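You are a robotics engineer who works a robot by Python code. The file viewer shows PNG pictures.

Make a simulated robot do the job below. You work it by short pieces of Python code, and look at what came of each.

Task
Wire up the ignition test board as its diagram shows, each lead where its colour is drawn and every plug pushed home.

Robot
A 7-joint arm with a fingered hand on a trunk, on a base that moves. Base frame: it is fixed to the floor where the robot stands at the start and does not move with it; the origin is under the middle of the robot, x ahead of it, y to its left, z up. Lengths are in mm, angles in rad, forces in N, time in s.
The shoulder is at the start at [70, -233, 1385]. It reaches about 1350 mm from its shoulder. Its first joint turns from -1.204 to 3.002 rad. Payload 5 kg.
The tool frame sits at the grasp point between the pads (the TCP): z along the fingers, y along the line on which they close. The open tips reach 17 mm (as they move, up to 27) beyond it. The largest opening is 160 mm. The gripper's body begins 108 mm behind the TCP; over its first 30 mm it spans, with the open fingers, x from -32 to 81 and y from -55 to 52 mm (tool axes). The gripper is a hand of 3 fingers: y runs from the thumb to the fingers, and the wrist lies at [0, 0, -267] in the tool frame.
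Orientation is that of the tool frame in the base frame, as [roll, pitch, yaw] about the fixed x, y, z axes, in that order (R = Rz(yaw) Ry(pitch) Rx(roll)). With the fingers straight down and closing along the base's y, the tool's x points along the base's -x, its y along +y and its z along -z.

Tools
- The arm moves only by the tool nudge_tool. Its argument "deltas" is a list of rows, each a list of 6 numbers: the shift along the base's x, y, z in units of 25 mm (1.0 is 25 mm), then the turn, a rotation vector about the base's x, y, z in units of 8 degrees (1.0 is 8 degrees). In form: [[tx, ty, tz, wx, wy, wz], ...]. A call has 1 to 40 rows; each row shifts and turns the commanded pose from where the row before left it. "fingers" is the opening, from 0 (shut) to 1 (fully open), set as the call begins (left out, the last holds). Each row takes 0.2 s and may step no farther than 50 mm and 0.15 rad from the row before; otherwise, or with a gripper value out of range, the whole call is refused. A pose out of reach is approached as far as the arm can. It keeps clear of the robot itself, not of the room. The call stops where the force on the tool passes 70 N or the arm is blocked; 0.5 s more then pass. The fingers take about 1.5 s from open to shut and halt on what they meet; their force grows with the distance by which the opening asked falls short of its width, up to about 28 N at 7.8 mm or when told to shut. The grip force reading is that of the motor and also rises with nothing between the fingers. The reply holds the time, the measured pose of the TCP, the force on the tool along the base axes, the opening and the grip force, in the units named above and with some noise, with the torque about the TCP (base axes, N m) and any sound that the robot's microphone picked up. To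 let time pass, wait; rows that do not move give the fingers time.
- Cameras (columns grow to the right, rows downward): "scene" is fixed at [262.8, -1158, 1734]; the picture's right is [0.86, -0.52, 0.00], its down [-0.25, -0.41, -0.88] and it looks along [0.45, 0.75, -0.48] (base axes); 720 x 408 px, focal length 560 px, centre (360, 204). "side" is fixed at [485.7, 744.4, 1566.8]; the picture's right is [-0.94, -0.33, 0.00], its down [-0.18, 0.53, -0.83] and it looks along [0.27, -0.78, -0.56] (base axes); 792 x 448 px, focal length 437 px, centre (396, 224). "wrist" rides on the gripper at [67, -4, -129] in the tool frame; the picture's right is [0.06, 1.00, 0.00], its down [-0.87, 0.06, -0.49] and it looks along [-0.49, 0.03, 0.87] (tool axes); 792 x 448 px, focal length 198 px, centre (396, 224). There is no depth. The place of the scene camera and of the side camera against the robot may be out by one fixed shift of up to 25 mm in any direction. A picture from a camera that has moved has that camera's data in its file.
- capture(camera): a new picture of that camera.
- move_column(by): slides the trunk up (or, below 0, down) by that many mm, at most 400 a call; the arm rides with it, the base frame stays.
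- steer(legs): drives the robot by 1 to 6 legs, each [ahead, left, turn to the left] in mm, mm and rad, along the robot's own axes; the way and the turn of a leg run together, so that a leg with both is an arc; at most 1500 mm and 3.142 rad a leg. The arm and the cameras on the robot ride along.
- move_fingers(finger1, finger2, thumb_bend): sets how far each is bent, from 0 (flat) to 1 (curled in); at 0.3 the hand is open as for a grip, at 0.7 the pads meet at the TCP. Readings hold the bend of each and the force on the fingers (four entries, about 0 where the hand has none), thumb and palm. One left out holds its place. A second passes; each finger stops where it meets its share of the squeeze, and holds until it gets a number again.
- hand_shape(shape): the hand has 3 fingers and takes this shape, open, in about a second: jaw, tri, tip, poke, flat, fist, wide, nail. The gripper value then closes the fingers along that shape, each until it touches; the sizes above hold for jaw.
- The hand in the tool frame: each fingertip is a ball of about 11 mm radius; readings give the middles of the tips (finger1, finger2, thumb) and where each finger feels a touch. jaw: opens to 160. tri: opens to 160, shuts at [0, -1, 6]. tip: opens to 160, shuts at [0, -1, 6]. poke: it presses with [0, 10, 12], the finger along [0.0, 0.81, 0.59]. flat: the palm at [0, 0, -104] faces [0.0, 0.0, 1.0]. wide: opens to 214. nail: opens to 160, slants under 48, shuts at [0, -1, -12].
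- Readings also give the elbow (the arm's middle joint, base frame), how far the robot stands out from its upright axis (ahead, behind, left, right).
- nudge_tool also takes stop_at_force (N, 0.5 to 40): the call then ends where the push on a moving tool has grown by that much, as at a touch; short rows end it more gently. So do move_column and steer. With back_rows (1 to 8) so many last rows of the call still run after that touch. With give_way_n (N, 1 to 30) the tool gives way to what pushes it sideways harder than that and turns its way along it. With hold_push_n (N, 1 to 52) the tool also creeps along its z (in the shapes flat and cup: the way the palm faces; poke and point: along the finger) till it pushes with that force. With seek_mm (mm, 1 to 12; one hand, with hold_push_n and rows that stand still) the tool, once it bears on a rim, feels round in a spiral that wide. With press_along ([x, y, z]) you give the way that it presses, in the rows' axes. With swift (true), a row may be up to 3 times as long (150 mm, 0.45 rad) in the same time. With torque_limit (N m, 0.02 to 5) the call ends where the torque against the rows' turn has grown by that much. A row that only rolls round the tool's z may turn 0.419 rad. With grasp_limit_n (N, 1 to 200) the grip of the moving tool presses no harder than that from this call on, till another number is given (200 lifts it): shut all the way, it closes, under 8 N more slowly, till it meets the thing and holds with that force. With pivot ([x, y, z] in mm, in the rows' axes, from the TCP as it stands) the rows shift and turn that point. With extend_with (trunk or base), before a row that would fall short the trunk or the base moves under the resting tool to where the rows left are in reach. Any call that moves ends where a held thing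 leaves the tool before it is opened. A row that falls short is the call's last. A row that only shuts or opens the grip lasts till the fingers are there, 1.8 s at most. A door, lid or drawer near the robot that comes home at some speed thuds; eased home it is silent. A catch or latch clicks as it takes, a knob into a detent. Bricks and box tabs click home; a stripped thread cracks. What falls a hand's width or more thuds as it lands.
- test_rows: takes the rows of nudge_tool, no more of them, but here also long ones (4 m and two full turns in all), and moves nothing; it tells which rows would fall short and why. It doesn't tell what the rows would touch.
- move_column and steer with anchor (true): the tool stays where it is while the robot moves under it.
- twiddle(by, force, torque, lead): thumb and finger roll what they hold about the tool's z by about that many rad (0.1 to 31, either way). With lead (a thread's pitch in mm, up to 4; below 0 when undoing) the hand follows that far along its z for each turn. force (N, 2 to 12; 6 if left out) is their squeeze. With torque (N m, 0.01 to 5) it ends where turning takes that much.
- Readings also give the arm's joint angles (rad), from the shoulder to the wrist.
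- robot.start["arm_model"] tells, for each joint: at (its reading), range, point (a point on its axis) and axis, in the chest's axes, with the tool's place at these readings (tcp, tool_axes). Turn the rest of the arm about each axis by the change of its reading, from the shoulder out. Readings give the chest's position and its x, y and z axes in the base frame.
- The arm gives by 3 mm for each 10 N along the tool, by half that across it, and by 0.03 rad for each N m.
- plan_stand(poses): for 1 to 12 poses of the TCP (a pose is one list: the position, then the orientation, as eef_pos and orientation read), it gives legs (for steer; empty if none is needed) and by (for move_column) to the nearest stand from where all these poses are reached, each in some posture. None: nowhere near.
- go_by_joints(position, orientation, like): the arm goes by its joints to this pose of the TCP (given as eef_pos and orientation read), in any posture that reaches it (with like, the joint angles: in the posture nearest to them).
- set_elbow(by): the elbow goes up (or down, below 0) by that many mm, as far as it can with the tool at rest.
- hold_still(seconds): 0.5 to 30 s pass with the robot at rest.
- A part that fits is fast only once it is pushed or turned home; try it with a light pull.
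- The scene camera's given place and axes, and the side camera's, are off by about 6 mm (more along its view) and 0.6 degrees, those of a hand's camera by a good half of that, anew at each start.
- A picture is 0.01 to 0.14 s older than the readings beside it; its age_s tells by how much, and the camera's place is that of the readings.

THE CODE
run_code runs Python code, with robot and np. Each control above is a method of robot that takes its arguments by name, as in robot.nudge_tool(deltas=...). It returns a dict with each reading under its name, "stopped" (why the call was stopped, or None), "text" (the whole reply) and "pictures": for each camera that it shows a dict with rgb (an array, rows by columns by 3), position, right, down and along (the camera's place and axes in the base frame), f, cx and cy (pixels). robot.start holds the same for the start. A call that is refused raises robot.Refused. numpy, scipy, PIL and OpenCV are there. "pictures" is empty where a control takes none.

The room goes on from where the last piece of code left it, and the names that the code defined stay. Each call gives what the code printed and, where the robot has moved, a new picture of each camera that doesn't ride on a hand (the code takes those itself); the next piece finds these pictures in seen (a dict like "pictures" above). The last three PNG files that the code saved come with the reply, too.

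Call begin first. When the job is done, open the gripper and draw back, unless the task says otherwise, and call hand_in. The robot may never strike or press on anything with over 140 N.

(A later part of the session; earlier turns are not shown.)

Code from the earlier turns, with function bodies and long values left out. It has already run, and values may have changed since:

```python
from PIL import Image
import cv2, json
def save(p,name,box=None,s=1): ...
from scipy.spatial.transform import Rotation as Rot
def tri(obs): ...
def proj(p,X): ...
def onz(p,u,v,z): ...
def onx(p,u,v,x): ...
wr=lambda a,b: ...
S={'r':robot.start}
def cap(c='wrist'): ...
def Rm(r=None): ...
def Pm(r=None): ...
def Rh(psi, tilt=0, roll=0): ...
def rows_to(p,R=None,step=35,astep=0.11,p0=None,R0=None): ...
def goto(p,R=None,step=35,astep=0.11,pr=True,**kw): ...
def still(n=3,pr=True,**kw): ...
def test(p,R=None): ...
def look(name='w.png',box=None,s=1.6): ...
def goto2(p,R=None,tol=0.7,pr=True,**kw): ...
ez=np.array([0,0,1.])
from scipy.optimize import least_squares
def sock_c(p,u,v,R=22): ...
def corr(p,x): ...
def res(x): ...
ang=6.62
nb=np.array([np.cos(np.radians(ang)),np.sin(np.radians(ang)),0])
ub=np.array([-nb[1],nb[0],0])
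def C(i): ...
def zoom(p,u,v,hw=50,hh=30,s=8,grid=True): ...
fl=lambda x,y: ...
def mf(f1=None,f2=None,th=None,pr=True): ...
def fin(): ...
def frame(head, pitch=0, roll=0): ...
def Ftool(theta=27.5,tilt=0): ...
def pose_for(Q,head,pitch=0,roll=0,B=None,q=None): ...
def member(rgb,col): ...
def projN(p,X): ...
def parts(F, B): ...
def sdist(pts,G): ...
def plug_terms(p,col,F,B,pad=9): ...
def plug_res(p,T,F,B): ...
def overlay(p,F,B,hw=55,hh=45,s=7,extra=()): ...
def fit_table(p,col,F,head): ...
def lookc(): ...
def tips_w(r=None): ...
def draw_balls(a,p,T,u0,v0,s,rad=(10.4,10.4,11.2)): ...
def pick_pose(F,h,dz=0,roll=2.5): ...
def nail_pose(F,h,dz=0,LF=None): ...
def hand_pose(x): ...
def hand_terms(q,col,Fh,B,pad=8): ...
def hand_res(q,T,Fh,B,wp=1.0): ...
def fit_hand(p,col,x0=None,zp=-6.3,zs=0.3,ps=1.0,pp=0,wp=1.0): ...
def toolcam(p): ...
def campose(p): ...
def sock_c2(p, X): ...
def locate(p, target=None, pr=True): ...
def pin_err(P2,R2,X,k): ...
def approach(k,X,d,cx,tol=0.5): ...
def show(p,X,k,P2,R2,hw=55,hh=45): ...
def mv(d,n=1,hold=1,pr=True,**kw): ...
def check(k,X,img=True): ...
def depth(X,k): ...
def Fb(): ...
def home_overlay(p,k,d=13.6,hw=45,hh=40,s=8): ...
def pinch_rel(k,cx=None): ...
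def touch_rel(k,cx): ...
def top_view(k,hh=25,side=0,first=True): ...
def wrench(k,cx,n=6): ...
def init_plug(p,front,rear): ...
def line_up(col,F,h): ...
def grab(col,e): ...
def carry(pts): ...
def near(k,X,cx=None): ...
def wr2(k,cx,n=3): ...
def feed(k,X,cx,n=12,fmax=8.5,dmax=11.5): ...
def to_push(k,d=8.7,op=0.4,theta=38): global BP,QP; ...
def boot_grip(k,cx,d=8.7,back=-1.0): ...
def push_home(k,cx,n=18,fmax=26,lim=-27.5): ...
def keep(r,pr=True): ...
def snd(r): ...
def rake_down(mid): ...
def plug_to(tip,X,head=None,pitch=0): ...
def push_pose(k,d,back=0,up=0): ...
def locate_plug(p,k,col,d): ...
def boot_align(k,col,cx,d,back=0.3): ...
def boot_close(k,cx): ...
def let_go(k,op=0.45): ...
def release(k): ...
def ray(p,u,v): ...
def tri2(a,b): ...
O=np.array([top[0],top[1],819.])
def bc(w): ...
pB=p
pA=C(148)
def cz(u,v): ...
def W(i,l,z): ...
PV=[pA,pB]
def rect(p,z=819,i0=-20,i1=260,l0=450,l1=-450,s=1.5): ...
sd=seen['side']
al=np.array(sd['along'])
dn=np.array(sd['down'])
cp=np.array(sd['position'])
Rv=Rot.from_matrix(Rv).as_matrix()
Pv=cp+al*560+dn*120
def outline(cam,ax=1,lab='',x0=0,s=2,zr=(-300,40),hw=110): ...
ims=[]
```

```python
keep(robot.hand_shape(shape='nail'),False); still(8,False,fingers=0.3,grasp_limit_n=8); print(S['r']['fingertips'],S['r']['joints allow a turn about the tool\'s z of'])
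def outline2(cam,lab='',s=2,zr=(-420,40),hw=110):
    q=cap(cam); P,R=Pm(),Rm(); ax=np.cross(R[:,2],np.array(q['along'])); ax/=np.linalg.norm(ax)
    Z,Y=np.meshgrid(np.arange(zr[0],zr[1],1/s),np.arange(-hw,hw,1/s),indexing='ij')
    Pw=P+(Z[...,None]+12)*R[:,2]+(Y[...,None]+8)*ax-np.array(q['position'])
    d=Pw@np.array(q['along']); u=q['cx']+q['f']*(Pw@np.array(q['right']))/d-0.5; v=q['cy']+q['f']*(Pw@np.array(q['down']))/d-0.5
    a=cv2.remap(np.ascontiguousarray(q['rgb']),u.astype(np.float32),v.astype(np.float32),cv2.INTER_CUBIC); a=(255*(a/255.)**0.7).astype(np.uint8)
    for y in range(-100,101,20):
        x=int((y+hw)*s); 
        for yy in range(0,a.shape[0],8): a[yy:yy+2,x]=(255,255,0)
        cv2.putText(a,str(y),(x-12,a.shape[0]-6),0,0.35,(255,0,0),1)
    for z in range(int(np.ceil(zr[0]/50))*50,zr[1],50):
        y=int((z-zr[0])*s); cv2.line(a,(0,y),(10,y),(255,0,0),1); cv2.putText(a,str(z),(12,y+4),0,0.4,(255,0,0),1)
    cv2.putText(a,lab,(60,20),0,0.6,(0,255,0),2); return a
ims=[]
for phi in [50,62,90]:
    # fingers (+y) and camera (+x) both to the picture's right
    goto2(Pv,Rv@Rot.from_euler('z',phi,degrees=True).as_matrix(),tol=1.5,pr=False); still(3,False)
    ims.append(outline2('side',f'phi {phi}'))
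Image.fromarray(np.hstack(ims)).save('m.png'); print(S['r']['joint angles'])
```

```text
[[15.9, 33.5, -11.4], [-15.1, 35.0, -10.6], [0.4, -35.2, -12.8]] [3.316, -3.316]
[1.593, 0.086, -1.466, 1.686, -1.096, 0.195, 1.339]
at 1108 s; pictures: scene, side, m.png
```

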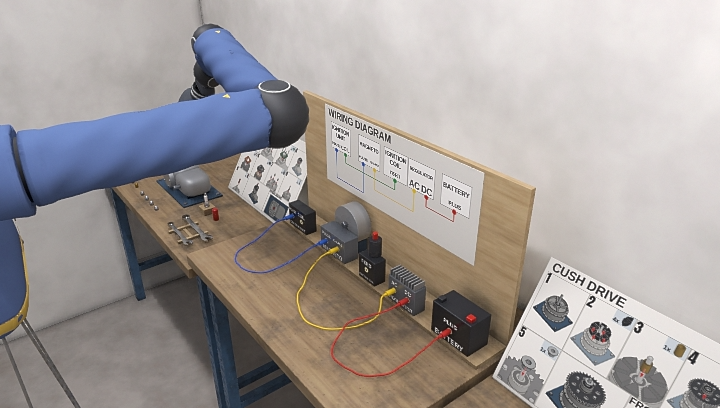

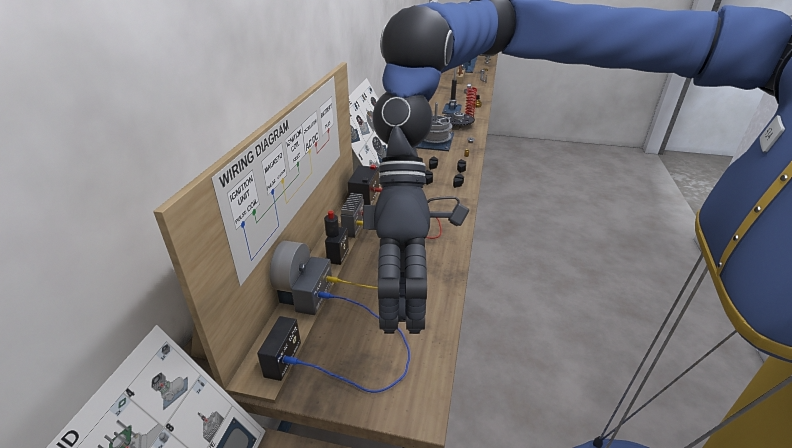

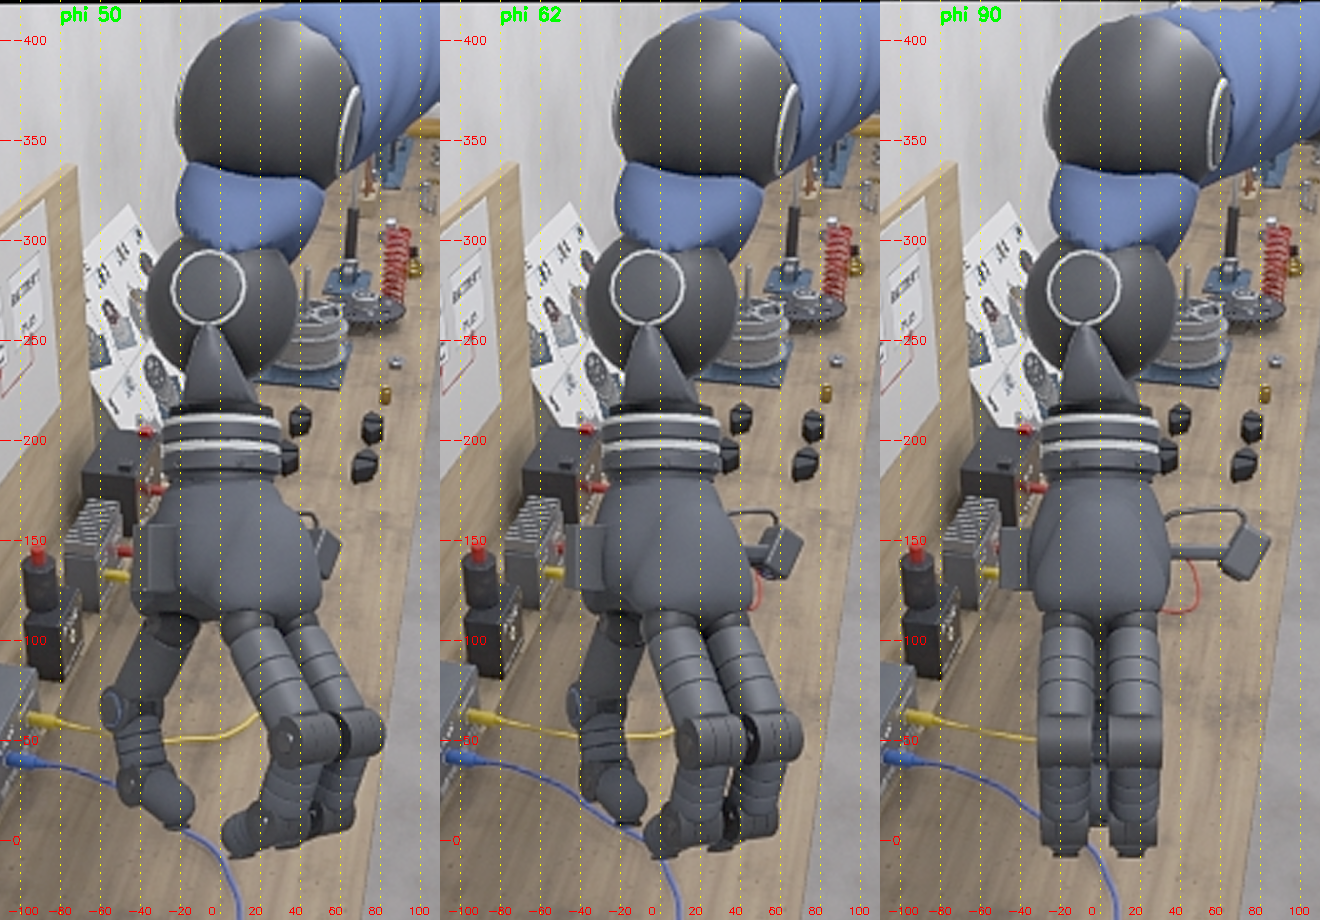

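```python
AM=robot.start['arm_model']; Q0=np.array(AM['at']); AX=np.array(AM['axis']); AX/=np.linalg.norm(AX,axis=1)[:,None]; PT=np.array(AM['point']); QL=np.array(AM['range'])
T0=np.array(AM['tcp']); RT0=Rot.from_matrix(np.array(AM['tool_axes']).T).as_matrix()
def fk(q,cpos,cR):
    R=np.eye(3); t=np.zeros(3); pts=[]
    for i in range(7):
        pts.append(R@PT[i]+t)
        Ri=Rot.from_rotvec(AX[i]*(q[i]-Q0[i])).as_matrix(); t=R@(PT[i]-Ri@PT[i])+t; R=R@Ri
    pts.append(R@T0+t)
    return np.array(pts)@cR.T+cpos, cR@R@RT0
def chest(r=None):
    r=r or S['r']; return np.array(r['chest position']),Rot.from_matrix(np.array(r['chest axes']).T).as_matrix()
r=S['r']; pts,Rt=fk(r['joint angles'],*chest()); print(pts[-1],Pm(),pts[3],r['elbow'],np.degrees(Rot.from_matrix(Rt@Rm().T).as_rotvec()))
def seg(a,b,ra,rb,n=25):
    t=np.linspace(0,1,n)[:,None]; return np.c_[a+(b-a)*t,ra+(rb-ra)*t]
def clear(pts,tob=bc):
    B=np.array([tob(x) for x in pts])
    parts={'upper':seg(B[1],B[3],75,62),'elbow':np.r_[B[3],70][None],'fore':seg(B[3],B[4],60,46),'link':seg(B[4],B[5],46,39,8),'cuff':seg(B[5],B[5]+(B[7]-B[5])*0.38,39,33,6)}
    out={}
    for k_,s in parts.items():
        dx=np.maximum(np.maximum(s[:,0]-18,0-s[:,0]),0); dz=np.maximum(s[:,2]-406,0)
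        out[k_]=(round(float((np.hypot(dx,dz)-s[:,3]).min())),round(float((161-s[:,0]-s[:,3]).min())))
    return out
def ik(P,R,cpos,cR,q0,el_left=None):
    def f(q):
        pts,Rt=fk(q,cpos,cR); e=np.r_[pts[-1]-P,300*Rot.from_matrix(Rt@R.T).as_rotvec()]
        return np.r_[e,0.05*(bc(pts[3])[1]-el_left)]
    s=least_squares(f,np.clip(q0,QL[:,0]+.06,QL[:,1]-.06),bounds=(QL[:,0]+.05,QL[:,1]-.05)); return s.x,np.abs(s.fun[:6]).max()
for hd in [20,35,50,65]:
    cR=Rot.from_euler('z',ang+hd,degrees=True).as_matrix(); sh=W(-500,-275,1535); cpos=sh-cR@PT[1]
    print('heading',hd,'centre',bc(cpos))
    for dl in [-150,0,100]:
        q=np.array([2,0.8,-2.3,1.6,0,0,0.5])
        for z in [819,1300]:
            q,e=ik(W(102,-280,z),Rh(ang+27),cpos,cR,q,-278+dl); pts,_=fk(q,cpos,cR)
            print('  ',dl,z,np.round(q,2),round(e,1),bc(pts[3]).round(),clear(pts))
```

```text
[ 611.59  372.16 1153.87] [ 614.4  370.4 1151.6] [ 634.87 -243.86 1408.43] [630.8, -242.7, 1411.6] [-0.03 -0.14 -0.12]
heading 20 centre [-640.29  -79.6   715.  ]
   -150 819 [ 1.6   0.84 -2.52  1.72 -0.65 -0.1   0.7 ] 0.2 [   7. -519.  699.] {'upper': (231, 92), 'elbow': (223, 84), 'fore': (26, 4), 'link': (45, 4), 'cuff': (45, 20)}
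   -150 1300 [ 2.47  0.98 -2.52  2.06 -1.24  0.34  0.78] 0.6 [-130. -624.  956.] {'upper': (464, 229), 'elbow': (495, 221), 'fore': (388, 42), 'link': (313, 20), 'cuff': (222, 20)}
   0 819 [ 1.6   0.84 -2.52  1.72 -0.66 -0.1   0.7 ] 0.6 [   7. -518.  699.] {'upper': (231, 92), 'elbow': (223, 84), 'fore': (27, 4), 'link': (45, 4), 'cuff': (45, 20)}
   0 1300 [ 2.47  0.98 -2.52  2.05 -1.24  0.34  0.78] 1.0 [-129. -623.  957.] {'upper': (464, 228), 'elbow': (496, 220), 'fore': (388, 42), 'link': (313, 19), 'cuff': (222, 19)}
   100 819 [ 1.6   0.84 -2.52  1.72 -0.66 -0.1   0.71] 0.9 [   8. -518.  699.] {'upper': (231, 91), 'elbow': (223, 83), 'fore': (27, 4), 'link': (46, 4), 'cuff': (46, 19)}
   100 1300 [ 2.47  0.98 -2.52  2.05 -1.24  0.34  0.78] 1.3 [-129. -623.  957.] {'upper': (464, 228), 'elbow': (496, 220), 'fore': (388, 41), 'link': (313, 19), 'cuff': (222, 19)}
heading 35 centre [-686.09 -122.57  715.  ]
   -150 819 [ 1.61  1.11 -2.52  1.72 -0.66 -0.1   0.7 ] 0.3 [   5. -522.  697.] {'upper': (229, 94), 'elbow': (221, 86), 'fore': (26, 4), 'link': (45, 4), 'cuff': (45, 20)}
   -150 1300 [-0.29  2.52 -0.28  2.09 -0.54  0.48  0.94] 0.0 [-173. -458. 1136.] {'upper': (511, 272), 'elbow': (681, 264), 'fore': (381, 56), 'link': (313, 20), 'cuff': (222, 20)}
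   0 819 [ 1.61  1.1  -2.52  1.72 -0.67 -0.1   0.7 ] 0.7 [   6. -521.  696.] {'upper': (228, 93), 'elbow': (220, 85), 'fore': (26, 4), 'link': (46, 4), 'cuff': (46, 19)}
   0 1300 [-0.29  2.52 -0.28  2.09 -0.54  0.48  0.94] 0.2 [-173. -457. 1136.] {'upper': (511, 272), 'elbow': (681, 264), 'fore': (381, 55), 'link': (313, 20), 'cuff': (222, 20)}
   100 819 [ 1.6   1.1  -2.52  1.72 -0.67 -0.1   0.7 ] 0.9 [   6. -521.  696.] {'upper': (228, 93), 'elbow': (220, 85), 'fore': (27, 3), 'link': (46, 3), 'cuff': (46, 19)}
   100 1300 [-0.29  2.52 -0.28  2.09 -0.54  0.48  0.94] 0.3 [-173. -457. 1136.] {'upper': (511, 272), 'elbow': (680, 264), 'fore': (381, 55), 'link': (313, 20), 'cuff': (221, 20)}
heading 50 centre [-719.2  -175.92  715.  ]
   -150 819 [ 1.62  1.38 -2.52  1.72 -0.68 -0.11  0.69] 0.3 [   3. -527.  693.] {'upper': (225, 96), 'elbow': (217, 88), 'fore': (26, 4), 'link': (45, 4), 'cuff': (45, 20)}
   -150 1300 [-0.14  2.52 -0.64  2.1  -0.45  0.49  0.96] 0.0 [-177. -429. 1150.] {'upper': (512, 276), 'elbow': (695, 268), 'fore': (381, 57), 'link': (313, 20), 'cuff': (222, 20)}
   0 819 [ 1.62  1.38 -2.52  1.72 -0.68 -0.11  0.69] 0.7 [   4. -526.  693.] {'upper': (225, 95), 'elbow': (217, 87), 'fore': (26, 3), 'link': (46, 3), 'cuff': (46, 19)}
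   0 1300 [-0.14  2.52 -0.63  2.1  -0.45  0.49  0.96] 0.3 [-176. -428. 1150.] {'upper': (512, 275), 'elbow': (695, 267), 'fore': (381, 56), 'link': (313, 20), 'cuff': (221, 20)}
   100 819 [ 1.61  1.37 -2.52  1.72 -0.68 -0.11  0.69] 0.9 [   4. -525.  692.] {'upper': (224, 95), 'elbow': (216, 87), 'fore': (26, 3), 'link': (46, 3), 'cuff': (46, 19)}
   100 1300 [-0.14  2.52 -0.63  2.09 -0.45  0.49  0.96] 0.4 [-176. -428. 1150.] {'upper': (512, 275), 'elbow': (695, 267), 'fore': (380, 56), 'link': (313, 19), 'cuff': (221, 19)}
heading 65 centre [-737.37 -236.03  715.  ]
   -150 819 [-0.8   1.76 -0.38  1.74 -0.38 -0.03  0.86] 0.0 [  40. -428.  755.] {'upper': (282, 59), 'elbow': (280, 51), 'fore': (30, 11), 'link': (40, 11), 'cuff': (45, 20)}
   -150 1300 [ 0.05  2.51 -0.96  2.1  -0.45  0.49  0.96] 0.0 [-177. -428. 1151.] {'upper': (512, 276), 'elbow': (696, 268), 'fore': (381, 57), 'link': (313, 20), 'cuff': (222, 20)}
   0 819 [-1.1   1.99 -0.37  1.75 -0.06  0.01  1.05] 0.2 [  58. -305.  784.] {'upper': (304, 41), 'elbow': (310, 33), 'fore': (30, 14), 'link': (37, 14), 'cuff': (45, 20)}
   0 1300 [ 0.03  2.52 -0.97  2.1  -0.42  0.49  0.97] 0.4 [-177. -419. 1154.] {'upper': (512, 276), 'elbow': (699, 268), 'fore': (380, 56), 'link': (313, 19), 'cuff': (221, 19)}
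   100 819 [-1.1   1.99 -0.38  1.75 -0.06  0.01  1.06] 0.7 [  58. -303.  785.] {'upper': (304, 41), 'elbow': (311, 33), 'fore': (30, 14), 'link': (37, 14), 'cuff': (45, 20)}
   100 1300 [ 0.03  2.52 -0.97  2.09 -0.42  0.49  0.97] 0.7 [-177. -418. 1154.] {'upper': (512, 276), 'elbow': (699, 268), 'fore': (380, 56), 'link': (312, 19), 'cuff': (221, 19)}
at 1108 s; pictures: none, as the robot has not moved
```

```python
def ik3(P,R,cpos,cR,q0,j3):
    idx=[0,1,3,4,5,6]
    def full(x): q=np.zeros(7); q[idx]=x; q[2]=j3; return q
    def f(x):
        pts,Rt=fk(full(x),cpos,cR); return np.r_[pts[-1]-P,300*Rot.from_matrix(Rt@R.T).as_rotvec()]
    s=least_squares(f,np.array(q0)[idx],method='lm'); return full(s.x),np.abs(s.fun).max()
for hd,sl,si,sz in [(35,-275,-520,1535),(35,-450,-520,1535),(35,-600,-490,1535),(35,-600,-490,1400),(35,-700,-490,1400),(35,-150,-500,1535)]:
    cR=Rot.from_euler('z',ang+hd,degrees=True).as_matrix(); sh=W(si,sl,sz); cpos=sh-cR@PT[1]
    print('heading',hd,'shoulder',si,sl,sz,'centre',bc(cpos).round())
    q=np.array([1.6,1.0,-2.5,1.7,-.6,0,0.7])
    for j3 in [-2.5,-2.3,-2.1,-1.9,-1.7]:
        q,e=ik3(W(102,-280,819),Rh(ang+27),cpos,cR,q,j3); pts,_=fk(q,cpos,cR); c=clear(pts)
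        print('  ',np.round(q,2),round(e,1),'el',bc(pts[3]).round(),'J5',bc(pts[4]).round(),c['elbow'],c['fore'],c['link'])
```

```text
heading 35 shoulder -520 -275 1535 centre [-706. -123.  715.]
   [ 1.6   1.1  -2.5   1.68 -0.67 -0.07  0.68] 0.0 el [ -12. -517.  695.] J5 [ 108. -283.  361.] (219, 103) (20, 7) (44, 7)
   [ 1.48  1.15 -2.3   1.67 -0.76 -0.11  0.62] 0.0 el [ -27. -543.  669.] J5 [ 111. -285.  360.] (194, 118) (17, 4) (45, 4)
   [ 1.34  1.19 -2.1   1.66 -0.84 -0.14  0.58] 0.0 el [ -41. -562.  645.] J5 [ 114. -287.  360.] (173, 132) (13, 1) (45, 1)
   [ 1.2   1.22 -1.9   1.66 -0.91 -0.18  0.54] 0.0 el [ -54. -576.  624.] J5 [ 116. -289.  359.] (154, 145) (7, -1) (45, -1)
   [ 1.05  1.23 -1.7   1.65 -0.97 -0.21  0.51] 0.0 el [ -66. -588.  603.] J5 [ 118. -291.  359.] (137, 157) (1, -3) (45, -3)
heading 35 shoulder -520 -450 1535 centre [-706. -298.  715.]
   [ 1.59  0.8  -2.5   1.63 -0.66 -0.03  0.95] 0.0 el [  36. -533.  697.] J5 [ 105. -280.  361.] (222, 55) (28, 10) (41, 10)
   [ 1.49  0.87 -2.3   1.62 -0.79 -0.08  0.87] 0.0 el [  27. -570.  663.] J5 [ 109. -282.  361.] (187, 64) (27, 6) (45, 6)
   [ 1.38  0.93 -2.1   1.6  -0.89 -0.13  0.8 ] 0.0 el [  16. -599.  629.] J5 [ 114. -284.  360.] (153, 75) (25, 1) (45, 1)
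   [ 1.25  0.96 -1.9   1.59 -0.99 -0.19  0.75] 0.0 el [   3. -620.  597.] J5 [ 119. -286.  359.] (121, 88) (19, -4) (45, -4)
   [ 1.13  0.98 -1.7   1.58 -1.07 -0.25  0.7 ] 0.0 el [ -11. -636.  565.] J5 [ 123. -289.  358.] (89, 102) (11, -8) (45, -8)
heading 35 shoulder -490 -600 1535 centre [-676. -448.  715.]
   [ 1.59  0.54 -2.5   1.56 -0.65  0.03  1.16] 0.0 el [  69. -540.  697.] J5 [ 100. -280.  361.] (225, 22) (29, 15) (36, 15)
   [ 1.5   0.63 -2.3   1.55 -0.8  -0.04  1.07] 0.0 el [  70. -583.  658.] J5 [ 106. -280.  361.] (187, 21) (33, 9) (42, 9)
   [ 1.39  0.69 -2.1   1.53 -0.92 -0.11  0.98] 0.0 el [  64. -617.  618.] J5 [ 112. -281.  360.] (147, 27) (35, 3) (45, 3)
   [ 1.28  0.73 -1.9   1.52 -1.04 -0.19  0.91] 0.0 el [  54. -642.  579.] J5 [ 119. -283.  359.] (106, 37) (33, -4) (45, -4)
   [ 1.16  0.75 -1.7   1.5  -1.14 -0.26  0.85] 0.0 el [  41. -662.  539.] J5 [ 126. -286.  358.] (65, 50) (25, -11) (45, -11)
heading 35 shoulder -490 -600 1400 centre [-676. -448.  580.]
   [ 1.81  0.61 -2.5   1.74 -0.76  0.08  1.21] 0.0 el [  66. -578.  664.] J5 [  95. -281.  361.] (192, 25) (24, 20) (31, 20)
   [ 1.7   0.69 -2.3   1.72 -0.92  0.01  1.13] 0.0 el [  71. -619.  617.] J5 [ 101. -280.  361.] (148, 20) (28, 14) (37, 14)
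   [ 1.59  0.76 -2.1   1.71 -1.06 -0.05  1.07] 0.0 el [  71. -649.  571.] J5 [ 107. -280.  361.] (103, 20) (30, 8) (43, 8)
   [ 1.46  0.8  -1.9   1.69 -1.18 -0.12  1.02] 0.0 el [  66. -670.  526.] J5 [ 113. -281.  360.] (59, 25) (27, 2) (45, 2)
   [ 1.34  0.82 -1.7   1.68 -1.29 -0.19  0.98] 0.0 el [  58. -685.  482.] J5 [ 119. -282.  359.] (16, 33) (15, -4) (45, -4)
heading 35 shoulder -490 -700 1400 centre [-676. -548.  580.]
   [ 1.79  0.43 -2.5   1.61 -0.73  0.17  1.3 ] 0.0 el [  53. -578.  665.] J5 [  86. -283.  360.] (192, 38) (15, 29) (22, 20)
   [ 1.69  0.51 -2.3   1.59 -0.9   0.1   1.21] 0.0 el [  66. -618.  619.] J5 [  93. -281.  360.] (148, 25) (21, 22) (29, 20)
   [ 1.59  0.58 -2.1   1.57 -1.05  0.02  1.13] 0.0 el [  71. -649.  571.] J5 [ 100. -280.  361.] (103, 20) (25, 15) (36, 15)
   [ 1.47  0.62 -1.9   1.55 -1.18 -0.07  1.07] 0.0 el [  69. -672.  523.] J5 [ 109. -280.  361.] (58, 22) (26, 6) (45, 6)
   [ 1.35  0.64 -1.7   1.53 -1.3  -0.16  1.01] 0.0 el [  63. -687.  476.] J5 [ 117. -281.  360.] (13, 28) (15, -2) (45, -2)
heading 35 shoulder -500 -150 1535 centre [-686.    2.  715.]
   [ 1.6   1.31 -2.5   1.69 -0.68 -0.08  0.47] 0.0 el [ -56. -495.  693.] J5 [ 108. -285.  361.] (222, 147) (12, 7) (44, 7)
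   [ 1.46  1.35 -2.3   1.69 -0.74 -0.11  0.44] 0.0 el [ -69. -510.  676.] J5 [ 110. -286.  360.] (208, 160) (8, 5) (45, 5)
   [ 1.3   1.37 -2.1   1.68 -0.79 -0.13  0.41] 0.0 el [ -80. -520.  661.] J5 [ 111. -288.  360.] (197, 171) (5, 4) (45, 4)
   [ 1.14  1.39 -1.9   1.68 -0.83 -0.15  0.39] 0.0 el [ -89. -528.  649.] J5 [ 112. -289.  360.] (189, 180) (2, 3) (45, 3)
   [ 0.97  1.4  -1.7   1.67 -0.87 -0.16  0.36] 0.0 el [ -97. -535.  637.] J5 [ 113. -290.  360.] (181, 188) (-2, 2) (45, 2)
at 1108 s; pictures: none, as the robot has not moved
```

```python
for hd,sl,si,sz in [(70,-600,-500,1520),(70,-680,-500,1520),(70,-750,-490,1520),(70,-680,-500,1450)]:
    cR=Rot.from_euler('z',ang+hd,degrees=True).as_matrix(); sh=W(si,sl,sz); cpos=sh-cR@PT[1]
    print('heading',hd,'shoulder',si,sl,sz,'centre',bc(cpos).round())
    q=np.array([1.6,1.2,-2.5,1.7,-.6,0,0.7])
    for j3 in [-2.5,-2.2,-1.9,-1.6,-1.3]:
        q,e=ik3(W(102,-280,819),Rh(ang+27),cpos,cR,q,j3); pts,_=fk(q,cpos,cR); c=clear(pts)
        print('  ',np.round(q,2),round(e,1),'el',bc(pts[3]).round(),'J5',bc(pts[4]).round(),c['elbow'],c['fore'],c['link'])
goto(np.array([600,150,1250.]),Rh(60)); goto(np.array([560,-200,1300.]),Rh(0))
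r=keep(robot.move_column(by=120)); r=keep(robot.steer(legs=[[-100,0,-0.4]])); print(r['text'])
```

```text
heading 70 shoulder -500 -600 1520 centre [-740. -582.  700.]
   [ 1.63  1.18 -2.5   1.56 -0.7   0.03  1.13] 0.0 el [  61. -553.  685.] J5 [  99. -280.  361.] (212, 30) (27, 16) (35, 16)
   [ 1.44  1.25 -2.2   1.55 -0.82 -0.02  1.06] 0.0 el [  61. -587.  652.] J5 [ 104. -280.  361.] (180, 30) (30, 11) (40, 11)
   [ 1.22  1.28 -1.9   1.54 -0.91 -0.08  1.  ] 0.0 el [  57. -611.  624.] J5 [ 109. -281.  361.] (152, 34) (31, 6) (45, 6)
   [ 1.    1.29 -1.6   1.53 -0.99 -0.12  0.95] 0.0 el [  53. -630.  598.] J5 [ 114. -282.  360.] (125, 38) (31, 1) (45, 1)
   [ 0.77  1.28 -1.3   1.51 -1.06 -0.17  0.9 ] 0.0 el [  46. -646.  570.] J5 [ 118. -283.  359.] (97, 45) (29, -3) (45, -3)
heading 70 shoulder -500 -680 1520 centre [-740. -662.  700.]
   [ 1.61  1.04 -2.5   1.46 -0.68  0.11  1.21] 0.0 el [  48. -555.  684.] J5 [  92. -281.  360.] (210, 43) (19, 23) (28, 20)
   [ 1.44  1.11 -2.2   1.44 -0.83  0.04  1.11] 0.0 el [  53. -593.  646.] J5 [  99. -280.  361.] (172, 38) (24, 16) (35, 16)
   [ 1.26  1.15 -1.9   1.42 -0.95 -0.04  1.03] 0.0 el [  52. -621.  610.] J5 [ 105. -280.  361.] (137, 39) (27, 10) (41, 10)
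   [ 1.06  1.17 -1.6   1.4  -1.04 -0.11  0.96] 0.0 el [  48. -643.  576.] J5 [ 112. -281.  360.] (103, 43) (27, 3) (45, 3)
   [ 0.86  1.16 -1.3   1.39 -1.14 -0.19  0.9 ] 0.0 el [  39. -660.  541.] J5 [ 119. -283.  359.] (67, 52) (22, -4) (45, -4)
heading 70 shoulder -490 -750 1520 centre [-730. -732.  700.]
   [ 1.59  0.92 -2.5   1.37 -0.67  0.18  1.28] 0.0 el [  39. -559.  680.] J5 [  86. -283.  359.] (205, 52) (12, 29) (22, 20)
   [ 1.45  1.   -2.2   1.34 -0.84  0.09  1.15] 0.0 el [  49. -599.  639.] J5 [  94. -280.  361.] (165, 42) (19, 21) (30, 20)
   [ 1.28  1.04 -1.9   1.32 -0.97 -0.    1.05] 0.0 el [  50. -629.  600.] J5 [ 102. -280.  361.] (126, 41) (23, 13) (38, 13)
   [ 1.1   1.05 -1.6   1.3  -1.09 -0.1   0.97] 0.0 el [  46. -651.  561.] J5 [ 111. -281.  360.] (87, 45) (24, 4) (45, 4)
   [ 0.92  1.04 -1.3   1.27 -1.19 -0.21  0.9 ] 0.0 el [  37. -669.  521.] J5 [ 121. -284.  359.] (46, 54) (17, -6) (45, -6)
heading 70 shoulder -500 -680 1450 centre [-740. -662.  630.]
   [ 1.75  1.1  -2.5   1.55 -0.8   0.1   1.19] 0.0 el [  55. -591.  650.] J5 [  93. -281.  360.] (177, 36) (20, 22) (29, 20)
   [ 1.57  1.18 -2.2   1.53 -0.94  0.03  1.11] 0.0 el [  60. -623.  609.] J5 [ 100. -280.  361.] (138, 31) (24, 15) (36, 15)
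   [ 1.37  1.21 -1.9   1.51 -1.05 -0.04  1.05] 0.0 el [  59. -646.  574.] J5 [ 106. -280.  361.] (103, 32) (26, 9) (42, 9)
   [ 1.15  1.23 -1.6   1.5  -1.14 -0.11  1.  ] 0.0 el [  55. -663.  540.] J5 [ 112. -281.  360.] (69, 36) (24, 3) (45, 3)
   [ 0.94  1.22 -1.3   1.48 -1.23 -0.17  0.96] 0.0 el [  49. -676.  506.] J5 [ 118. -282.  359.] (34, 42) (17, -3) (45, -3)
t 1110.9 pos [597.5, 151.3, 1251.8] ori [3.141, -0.002, -2.097] F [-0.6, -0.4, -0.1] w 48.7 gf 0.1 stop None
t 1113.6 pos [560.9, -198.8, 1297.8] ori [-3.139, -0.005, -3.141] F [0.1, -0.3, -0.1] w 48.7 gf 0.1 stop None
t 1115.6 pos [560.6, -199.7, 1417.1] ori [-3.141, -0.007, -3.139] F [-0.4, -0.7, 0.0] w 48.7 gf 0.0 stop None
t 1117.7 pos [341.9, -379.2, 1418.9] ori [-3.142, -0.003, 2.748] F [-0.4, 0.6, 0.2] w 48.7 gf 0.0 stop None
time_s: 1117.7
eef_pos: [341.9, -379.2, 1418.9]
orientation: [-3.142, -0.003, 2.748]
ft_force: [-0.4, 0.6, 0.2]
wrist_torque: [0.0, -0.01, -0.02]
width: 48.7
grasp_force: 0.0
shape: nail
bend: [0.62, 0.62, 0.46]
finger forces: [0.0, 0.0, 0.0, 0.1, 0.1, 0.0]
fingertips: [[15.9, 33.5, -11.4], [-15.1, 35.0, -10.6], [0.4, -35.2, -12.8]]
joint angles: [2.515, 0.707, -2.1, 2.255, -1.244, 0.616, 1.457]
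elbow: [4.6, -643.8, 1855.5]
trunk travel left (down, up): [-895.0, 45.0]
robot x, y, heading: [-96.7, 17.4, -0.393]
stands out: [617.0, 280.0, 280.0, 676.0]
chest position: [-96.0, 13.5, 1503.8]
chest axes: [[0.9232, -0.3843, -0.0025], [0.3844, 0.9232, 0.0042], [0.0007, -0.0048, 1.0]]
at 1118 s; pictures: scene, side
```

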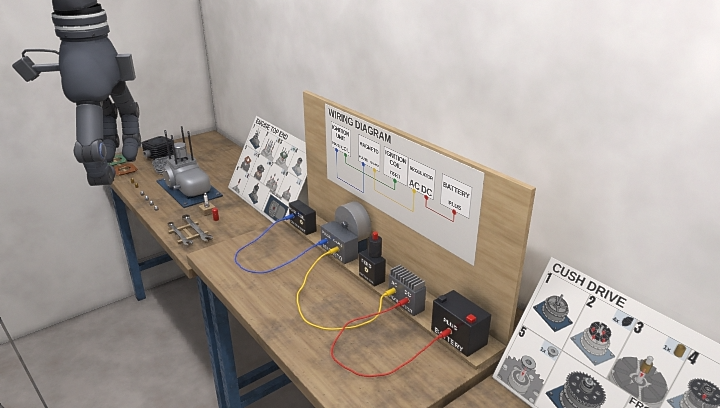

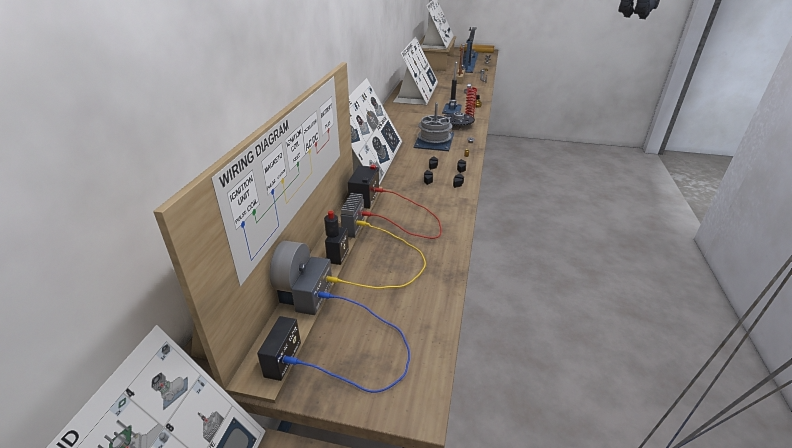

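```python
sd=seen['side']
for uv in [(695,240),(740,305),(790,380),(660,152)]: w=onz(sd,*uv,0); print(uv,w.round(),bc(w).round())
print('robot',bc([-96.7,17.4,0]),'elbow',bc(S['r']['elbow']))
p=lookc(); save(p,'w.png',None,1.6)
```

```text
(695, 240) [ -526. -1855.     0.] [-1748. -1598.  -819.]
(740, 305) [ -625. -1310.     0.] [-1783. -1044.  -819.]
(790, 380) [-697. -872.    0.] [-1804.  -601.  -819.]
(660, 152) [ -506. -3165.     0.] [-1879. -2901.  -819.]
robot [-1105.48   213.27  -819.  ] elbow [-1081.09  -455.2   1036.5 ]
view 152
at 1118 s; pictures: w.png
```

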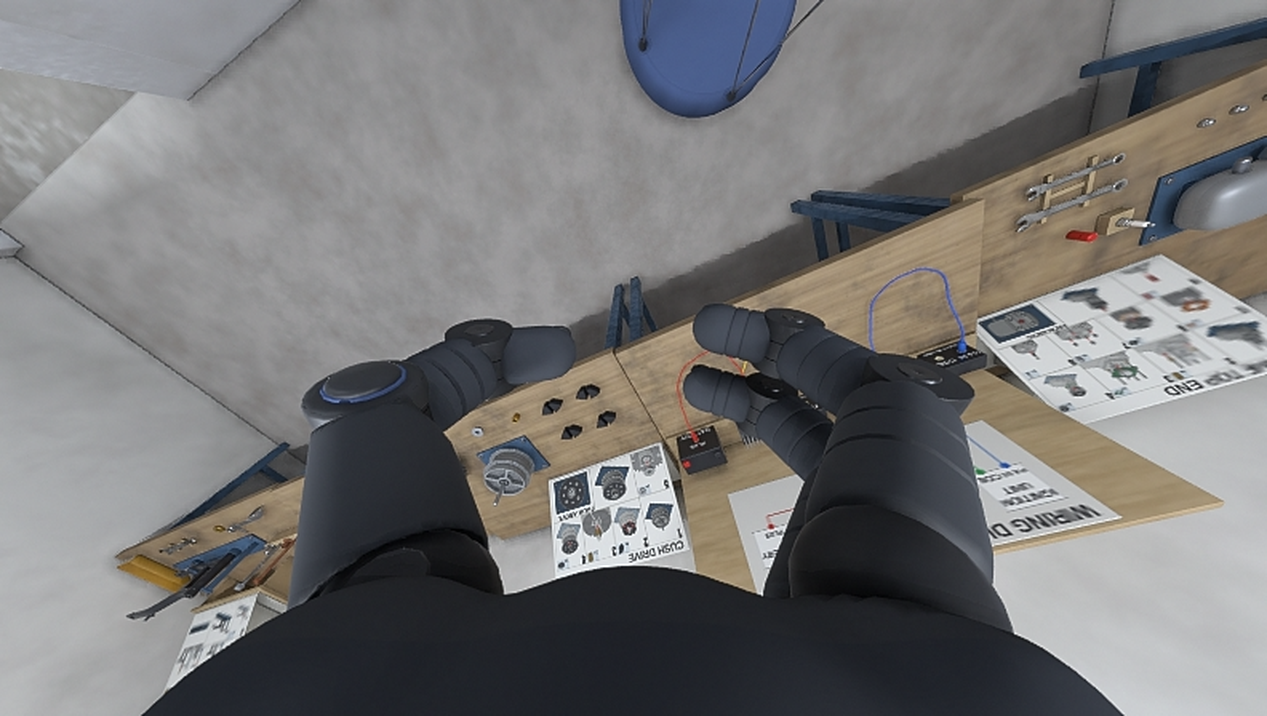

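```python
HD=72
def stand(si,sl,hd=HD):
    cR=Rot.from_euler('z',ang+hd,degrees=True).as_matrix(); c=W(si,sl,0)-cR@PT[1]; c[2]=0; return c,cR
cT,RT_=stand(-495,-740); print(bc(cT))
def base_pose():
    x,y,h_=S['r']['robot x, y, heading']; return np.array([x,y,0.]),Rot.from_euler('z',h_).as_matrix()
c0,R0_=base_pose(); MV=R0_@RT_.T
v2w=lambda w: MV@(np.array(w)-cT)+c0
vb=lambda w: bc(MV.T@(np.array(w)-c0)+cT)
def rep(tob=bc):
    r=S['r']; pts,_=fk(r['joint angles'],*chest()); err=Pm()-pts[-1]; pts[3:]+=err; c=clear(pts,tob)
    print('tcp',tob(Pm()).round(),'q',np.round(r['joint angles'],2),'el',tob(pts[3]).round(),'J5',tob(pts[4]).round(),'sh',tob(pts[1]).round(),c['elbow'],c['fore'],c['link'],r['stopped'] or '')
    return c
print(bc(v2w(W(102,-280,819))))
Rs=MV@Rh(ang+27)
goto(v2w(W(-100,-280,1400)),Rs,pr=False); rep(vb)
goto(v2w(W(102,-280,1300)),Rs,pr=False); rep(vb)
for z in range(1240,810,-60):
    goto(v2w(W(102,-280,z)),Rs,step=15,pr=False); rep(vb)
```

```text
[-735.35 -730.25 -819.  ]
[-825.46 -695.28    0.  ]
tcp [ -99. -279.  579.] q [ 2.62  0.99 -2.42  2.   -1.46  0.5   1.58] el [   9. -699.  951.] J5 [-138. -300.  928.] sh [-487. -738.  686.] (475, 82) (483, 92) (411, 221) 
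tcp [ 102. -277.  483.] q [ 2.5   1.09 -2.55  1.65 -1.42  0.35  1.18] el [  41. -704.  881.] J5 [  67. -281.  838.] sh [-486. -738.  684.] (406, 50) (389, 48) (315, 21) 
tcp [ 105. -280.  420.] q [ 2.38  1.14 -2.5   1.67 -1.38  0.28  1.18] el [  58. -704.  843.] J5 [  77. -283.  777.] sh [-486. -738.  684.] (368, 33) (330, 38) (255, 19) 
tcp [  99. -280.  360.] q [ 2.24  1.18 -2.42  1.68 -1.33  0.22  1.2 ] el [  65. -699.  807.] J5 [  80. -283.  718.] sh [-486. -739.  686.] (333, 26) (272, 35) (196, 22) 
tcp [ 103. -282.  303.] q [ 2.09  1.2  -2.33  1.66 -1.29  0.14  1.2 ] el [  71. -696.  772.] J5 [  87. -285.  663.] sh [-485. -739.  686.] (300, 20) (220, 28) (144, 21) 
tcp [ 104. -279.  241.] q [ 1.93  1.2  -2.24  1.63 -1.23  0.1   1.18] el [  74. -683.  737.] J5 [  93. -280.  601.] sh [-486. -739.  684.] (266, 17) (163, 22) (93, 20) 
tcp [ 103. -281.  181.] q [ 1.8   1.2  -2.2   1.6  -1.16  0.06  1.18] el [  75. -672.  710.] J5 [  95. -281.  542.] sh [-485. -739.  683.] (240, 16) (111, 20) (55, 20) 
tcp [ 100. -279.  119.] q [ 1.66  1.18 -2.15  1.55 -1.07  0.04  1.16] el [  73. -658.  678.] J5 [  97. -282.  480.] sh [-487. -738.  683.] (208, 18) (62, 18) (41, 18) 
tcp [ 104. -279.   61.] q [ 1.56  1.14 -2.15  1.48 -0.99  0.04  1.14] el [  71. -636.  653.] J5 [ 101. -280.  422.] sh [-487. -738.  683.] (183, 20) (38, 14) (38, 14) 
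tcp [ 100. -280.   -0.] q [ 1.47  1.08 -2.17  1.42 -0.89  0.04  1.15] el [  63. -611.  625.] J5 [  95. -279.  360.] sh [-486. -739.  681.] (154, 28) (22, 20) (31, 20)
at 1134 s; pictures: scene, side
```

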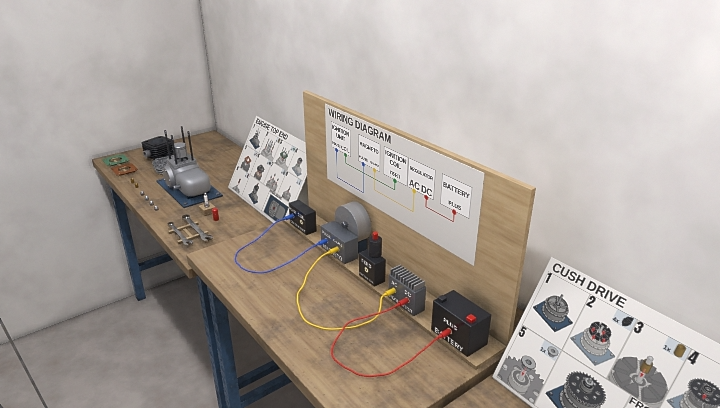

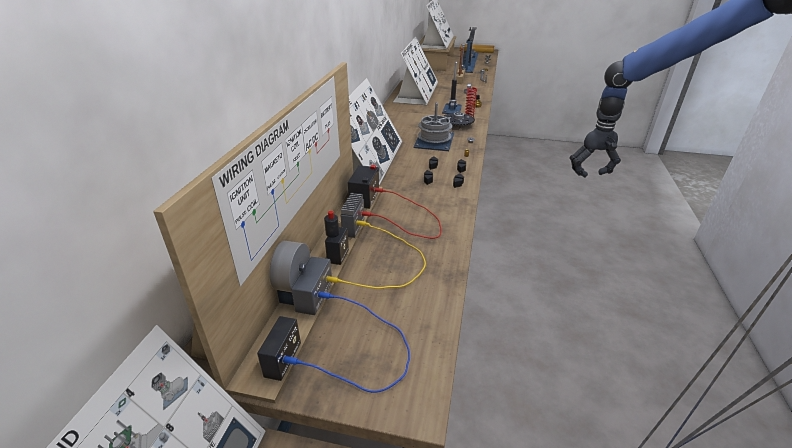

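```python
for i in range(4):
    goto(v2w(W(102,-290,830)),MV@Rh(ang+10),step=5,pr=False); still(4,False); rep(vb)
    goto(v2w(W(102,-265,822)),MV@Rh(ang+27),step=5,pr=False); still(4,False); rep(vb)
for z in range(880,1320,70):
    goto(v2w(W(102,-265,z)),Rs,step=12,pr=False); rep(vb)
for P_,R_ in [(W(80,-150,1500),Rh(ang+27,20)),(W(70,-50,1700),Rh(ang+27,45)),(W(70,0,1880),Rh(ang+27,60))]:
    test(v2w(P_),MV@R_)
```

```text
tcp [ 103. -290.   13.] q [ 1.45  1.12 -2.1   1.44 -0.93  0.01  1.42] el [  66. -634.  625.] J5 [ 100. -291.  374.] sh [-486. -739.  681.] (154, 25) (28, 15) (36, 15) 
tcp [  99. -265.    2.] q [ 1.44  1.06 -2.12  1.38 -0.9   0.05  1.14] el [  59. -602.  622.] J5 [  96. -267.  362.] sh [-487. -738.  688.] (150, 32) (22, 19) (32, 19) 
tcp [ 104. -289.   13.] q [ 1.44  1.12 -2.1   1.44 -0.92  0.02  1.41] el [  67. -633.  626.] J5 [ 101. -292.  374.] sh [-486. -738.  684.] (156, 24) (30, 14) (37, 14) 
tcp [ 101. -265.    1.] q [ 1.45  1.06 -2.13  1.38 -0.91  0.05  1.15] el [  60. -602.  621.] J5 [  96. -265.  362.] sh [-486. -737.  683.] (149, 31) (23, 19) (32, 19) 
tcp [ 101. -290.   11.] q [ 1.45  1.12 -2.1   1.45 -0.93  0.01  1.42] el [  66. -634.  623.] J5 [  99. -292.  372.] sh [-486. -738.  680.] (152, 25) (27, 16) (35, 16) 
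tcp [ 101. -264.    5.] q [ 1.46  1.06 -2.14  1.39 -0.9   0.05  1.15] el [  58. -600.  626.] J5 [  95. -265.  366.] sh [-485. -737.  685.] (154, 33) (22, 20) (31, 20) 
tcp [ 103. -292.   10.] q [ 1.43  1.12 -2.08  1.43 -0.93  0.02  1.41] el [  65. -634.  622.] J5 [ 101. -292.  370.] sh [-487. -738.  684.] (151, 26) (29, 14) (37, 14) 
tcp [ 102. -264.    4.] q [ 1.45  1.07 -2.13  1.39 -0.91  0.05  1.15] el [  59. -603.  623.] J5 [  97. -266.  365.] sh [-487. -738.  684.] (151, 32) (23, 18) (33, 18) 
tcp [ 101. -266.   59.] q [ 1.55  1.11 -2.13  1.46 -0.99  0.04  1.15] el [  66. -624.  650.] J5 [  96. -267.  420.] sh [-487. -738.  683.] (179, 25) (34, 19) (34, 19) 
tcp [ 103. -262.  131.] q [ 1.61  1.16 -2.07  1.52 -1.11  0.04  1.14] el [  72. -646.  679.] J5 [  99. -264.  492.] sh [-486. -737.  693.] (208, 19) (72, 16) (44, 16) 
tcp [ 101. -266.  201.] q [ 1.69  1.2  -2.    1.57 -1.25  0.04  1.15] el [  75. -668.  695.] J5 [  96. -264.  562.] sh [-487. -738.  691.] (225, 16) (128, 19) (64, 19) 
tcp [ 101. -264.  272.] q [ 1.76  1.23 -1.94  1.6  -1.37  0.05  1.15] el [  76. -684.  713.] J5 [  95. -267.  633.] sh [-487. -739.  691.] (242, 15) (194, 20) (117, 20) 
tcp [ 103. -266.  341.] q [ 1.98  1.21 -2.1   1.62 -1.43  0.13  1.16] el [  73. -689.  756.] J5 [  90. -267.  701.] sh [-487. -738.  689.] (284, 18) (258, 25) (180, 19) 
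tcp [ 102. -265.  410.] q [ 2.16  1.18 -2.22  1.62 -1.47  0.2   1.16] el [  65. -691.  801.] J5 [  83. -267.  769.] sh [-486. -738.  691.] (328, 26) (323, 32) (245, 20) 
tcp [ 102. -266.  481.] q [ 2.4   1.11 -2.42  1.62 -1.48  0.33  1.16] el [  49. -694.  860.] J5 [  72. -270.  837.] sh [-485. -739.  684.] (385, 42) (389, 43) (313, 20) 
every row is in reach
fingertips at the last pose, as now bent (base frame): [[443.0, -811.0, 1505.0], [455.0, -837.0, 1515.0], [383.0, -850.0, 1512.0]]
every row is in reach
fingertips at the last pose, as now bent (base frame): [[543.0, -809.0, 1697.0], [552.0, -828.0, 1718.0], [482.0, -844.0, 1709.0]]
every row is in reach
fingertips at the last pose, as now bent (base frame): [[594.0, -814.0, 1872.0], [600.0, -827.0, 1898.0], [531.0, -846.0, 1886.0]]
at 1165 s; pictures: scene, side
```

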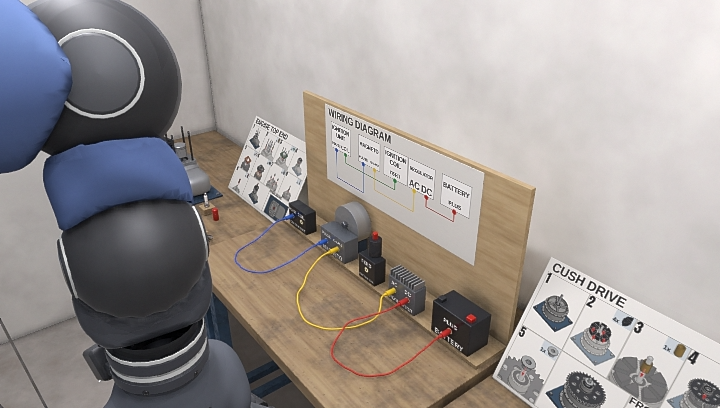

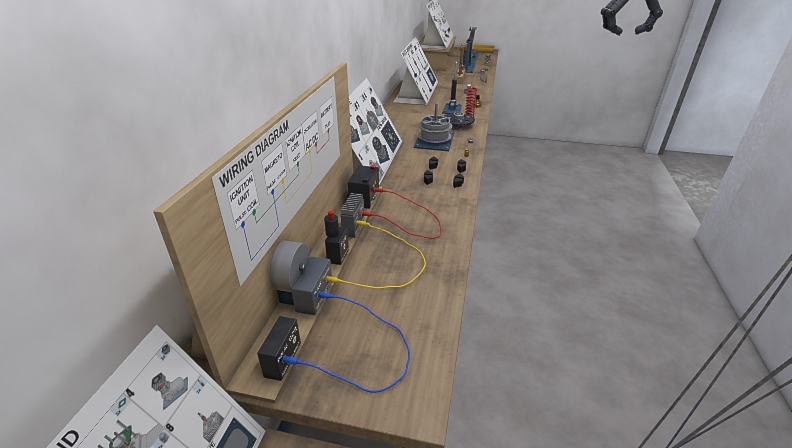

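```python
for P_,R_ in [(W(80,-200,1450),Rh(ang+27,25)),(W(70,-120,1650),Rh(ang+27,50)),(W(70,-80,1880),Rh(ang+27,65))]:
    goto(v2w(P_),MV@R_,step=25,pr=False,); rep(vb)
p=lookc(); save(p,'w.png',None,1.6)
goto(v2w(W(-250,-80,1880)),MV@Rh(ang+27,65),step=25,pr=False); rep(vb)
goto(v2w(W(-250,-80,1450)),MV@Rh(ang+27,25),step=25,pr=False); rep(vb)
```

```text
tcp [  79. -201.  631.] q [ 2.58  1.   -2.4   1.79 -1.47  0.05  1.39] el [  14. -692.  940.] J5 [ -61. -273.  956.] sh [-488. -739.  685.] (464, 77) (474, 87) (428, 143) 
tcp [  70. -117.  829.] q [ 2.67  0.78 -2.37  1.72 -1.48 -0.17  1.44] el [ -60. -648. 1040.] J5 [-167. -237. 1072.] sh [-490. -737.  686.] (567, 151) (577, 161) (565, 235) 
tcp [  69.  -79. 1062.] q [ 2.76  0.61 -2.35  1.45 -1.44 -0.23  1.25] el [-138. -633. 1113.] J5 [-209. -230. 1231.] sh [-490. -737.  686.] (651, 229) (661, 239) (743, 268) 
view 153
tcp [-250.  -82. 1061.] q [ 2.95  0.17 -2.42  1.69 -1.46  0.16  1.7 ] el [-379. -627. 1224.] J5 [-545. -236. 1198.] sh [-492. -738.  686.] (831, 470) (841, 480) (858, 587) 
tcp [-250.  -80.  632.] q [ 2.55  0.44 -2.37  1.96 -1.24  0.3   2.02] el [-184. -503. 1098.] J5 [-402. -171.  942.] sh [-490. -735.  685.] (646, 275) (622, 285) (545, 474)
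at 1179 s; pictures: scene, side, w.png
```

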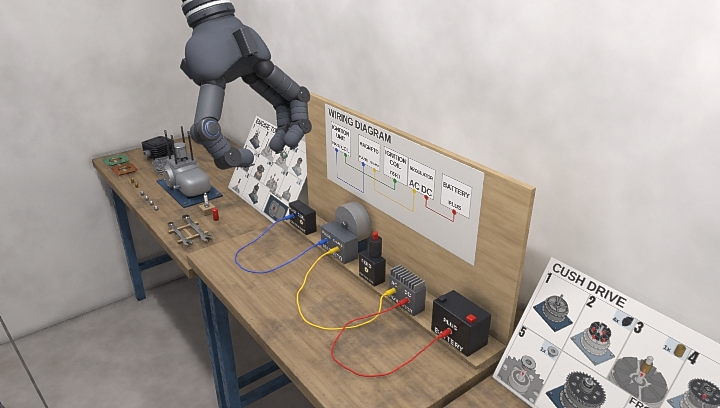

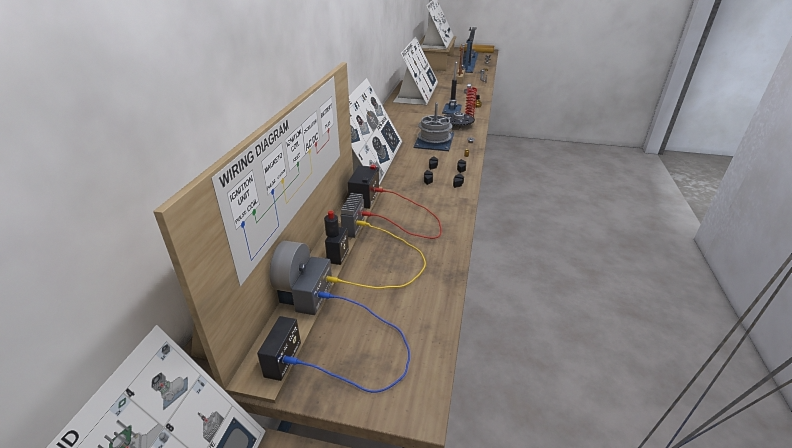

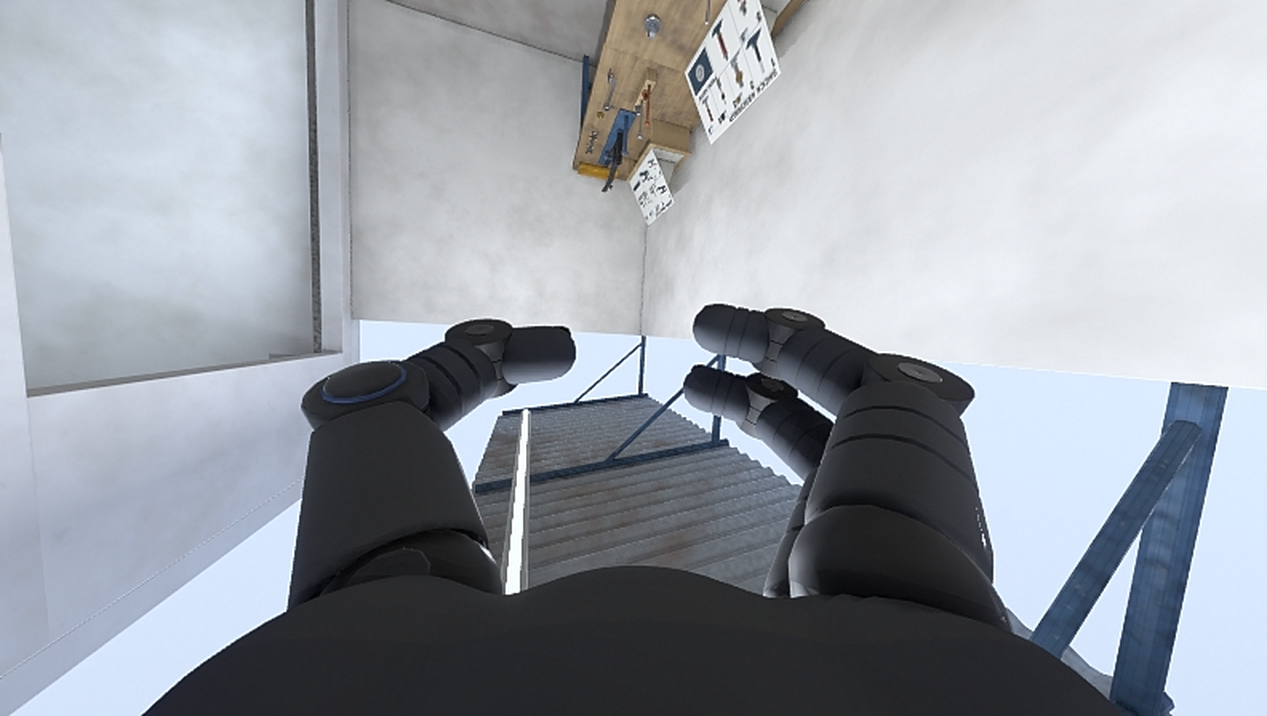

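```python
for uv in [(900,355),(1250,386)]:
    o,d=ray(p,uv[0]/1.6,uv[1]/1.6); t=(161-bc(o)[0])/(d@nb); print('wall top',bc(o+t*d).round(),(o+t*d)[2])
def drive_to(c,hd):
    c0,R0_=base_pose(); h0=S['r']['robot x, y, heading'][2]; dh=np.radians(hd)-h0
    if abs(dh)>0.01: keep(robot.steer(legs=[[0,0,float(dh)]]),False)
    c0,R0_=base_pose(); d=R0_.T@(c-c0)
    r=keep(robot.steer(legs=[[float(d[0]),float(d[1]),0]])); print(r['robot x, y, heading'],bc(base_pose()[0]),r['stands out'])
drive_to(cT-nb*120,ang+HD); rep()
p=lookc(); save(p,'w.png',None,1.6)
```

```text
wall top [  161. -1081.  1070.] 1889.1803143118561
wall top [ 161. -695. 1075.] 1894.287881358132
t 1188.6 pos [687.6, -191.3, 1451.0] ori [-3.142, 0.443, -2.583] F [0.2, -1.0, 0.4] w 48.7 gf 0.0 stop None
[261.1, -879.7, 1.35] [-853.49 -719.1  -819.  ] [835.0, 280.0, 280.0, 551.0]
tcp [-350.  -84.  632.] q [ 2.55  0.44 -2.37  1.95 -1.24  0.3   2.02] el [-296. -509. 1098.] J5 [-504. -171.  943.] sh [-607. -736.  684.] (683, 387) (680, 397) (612, 576) 
view 154
at 1189 s; pictures: scene, side, w.png
```

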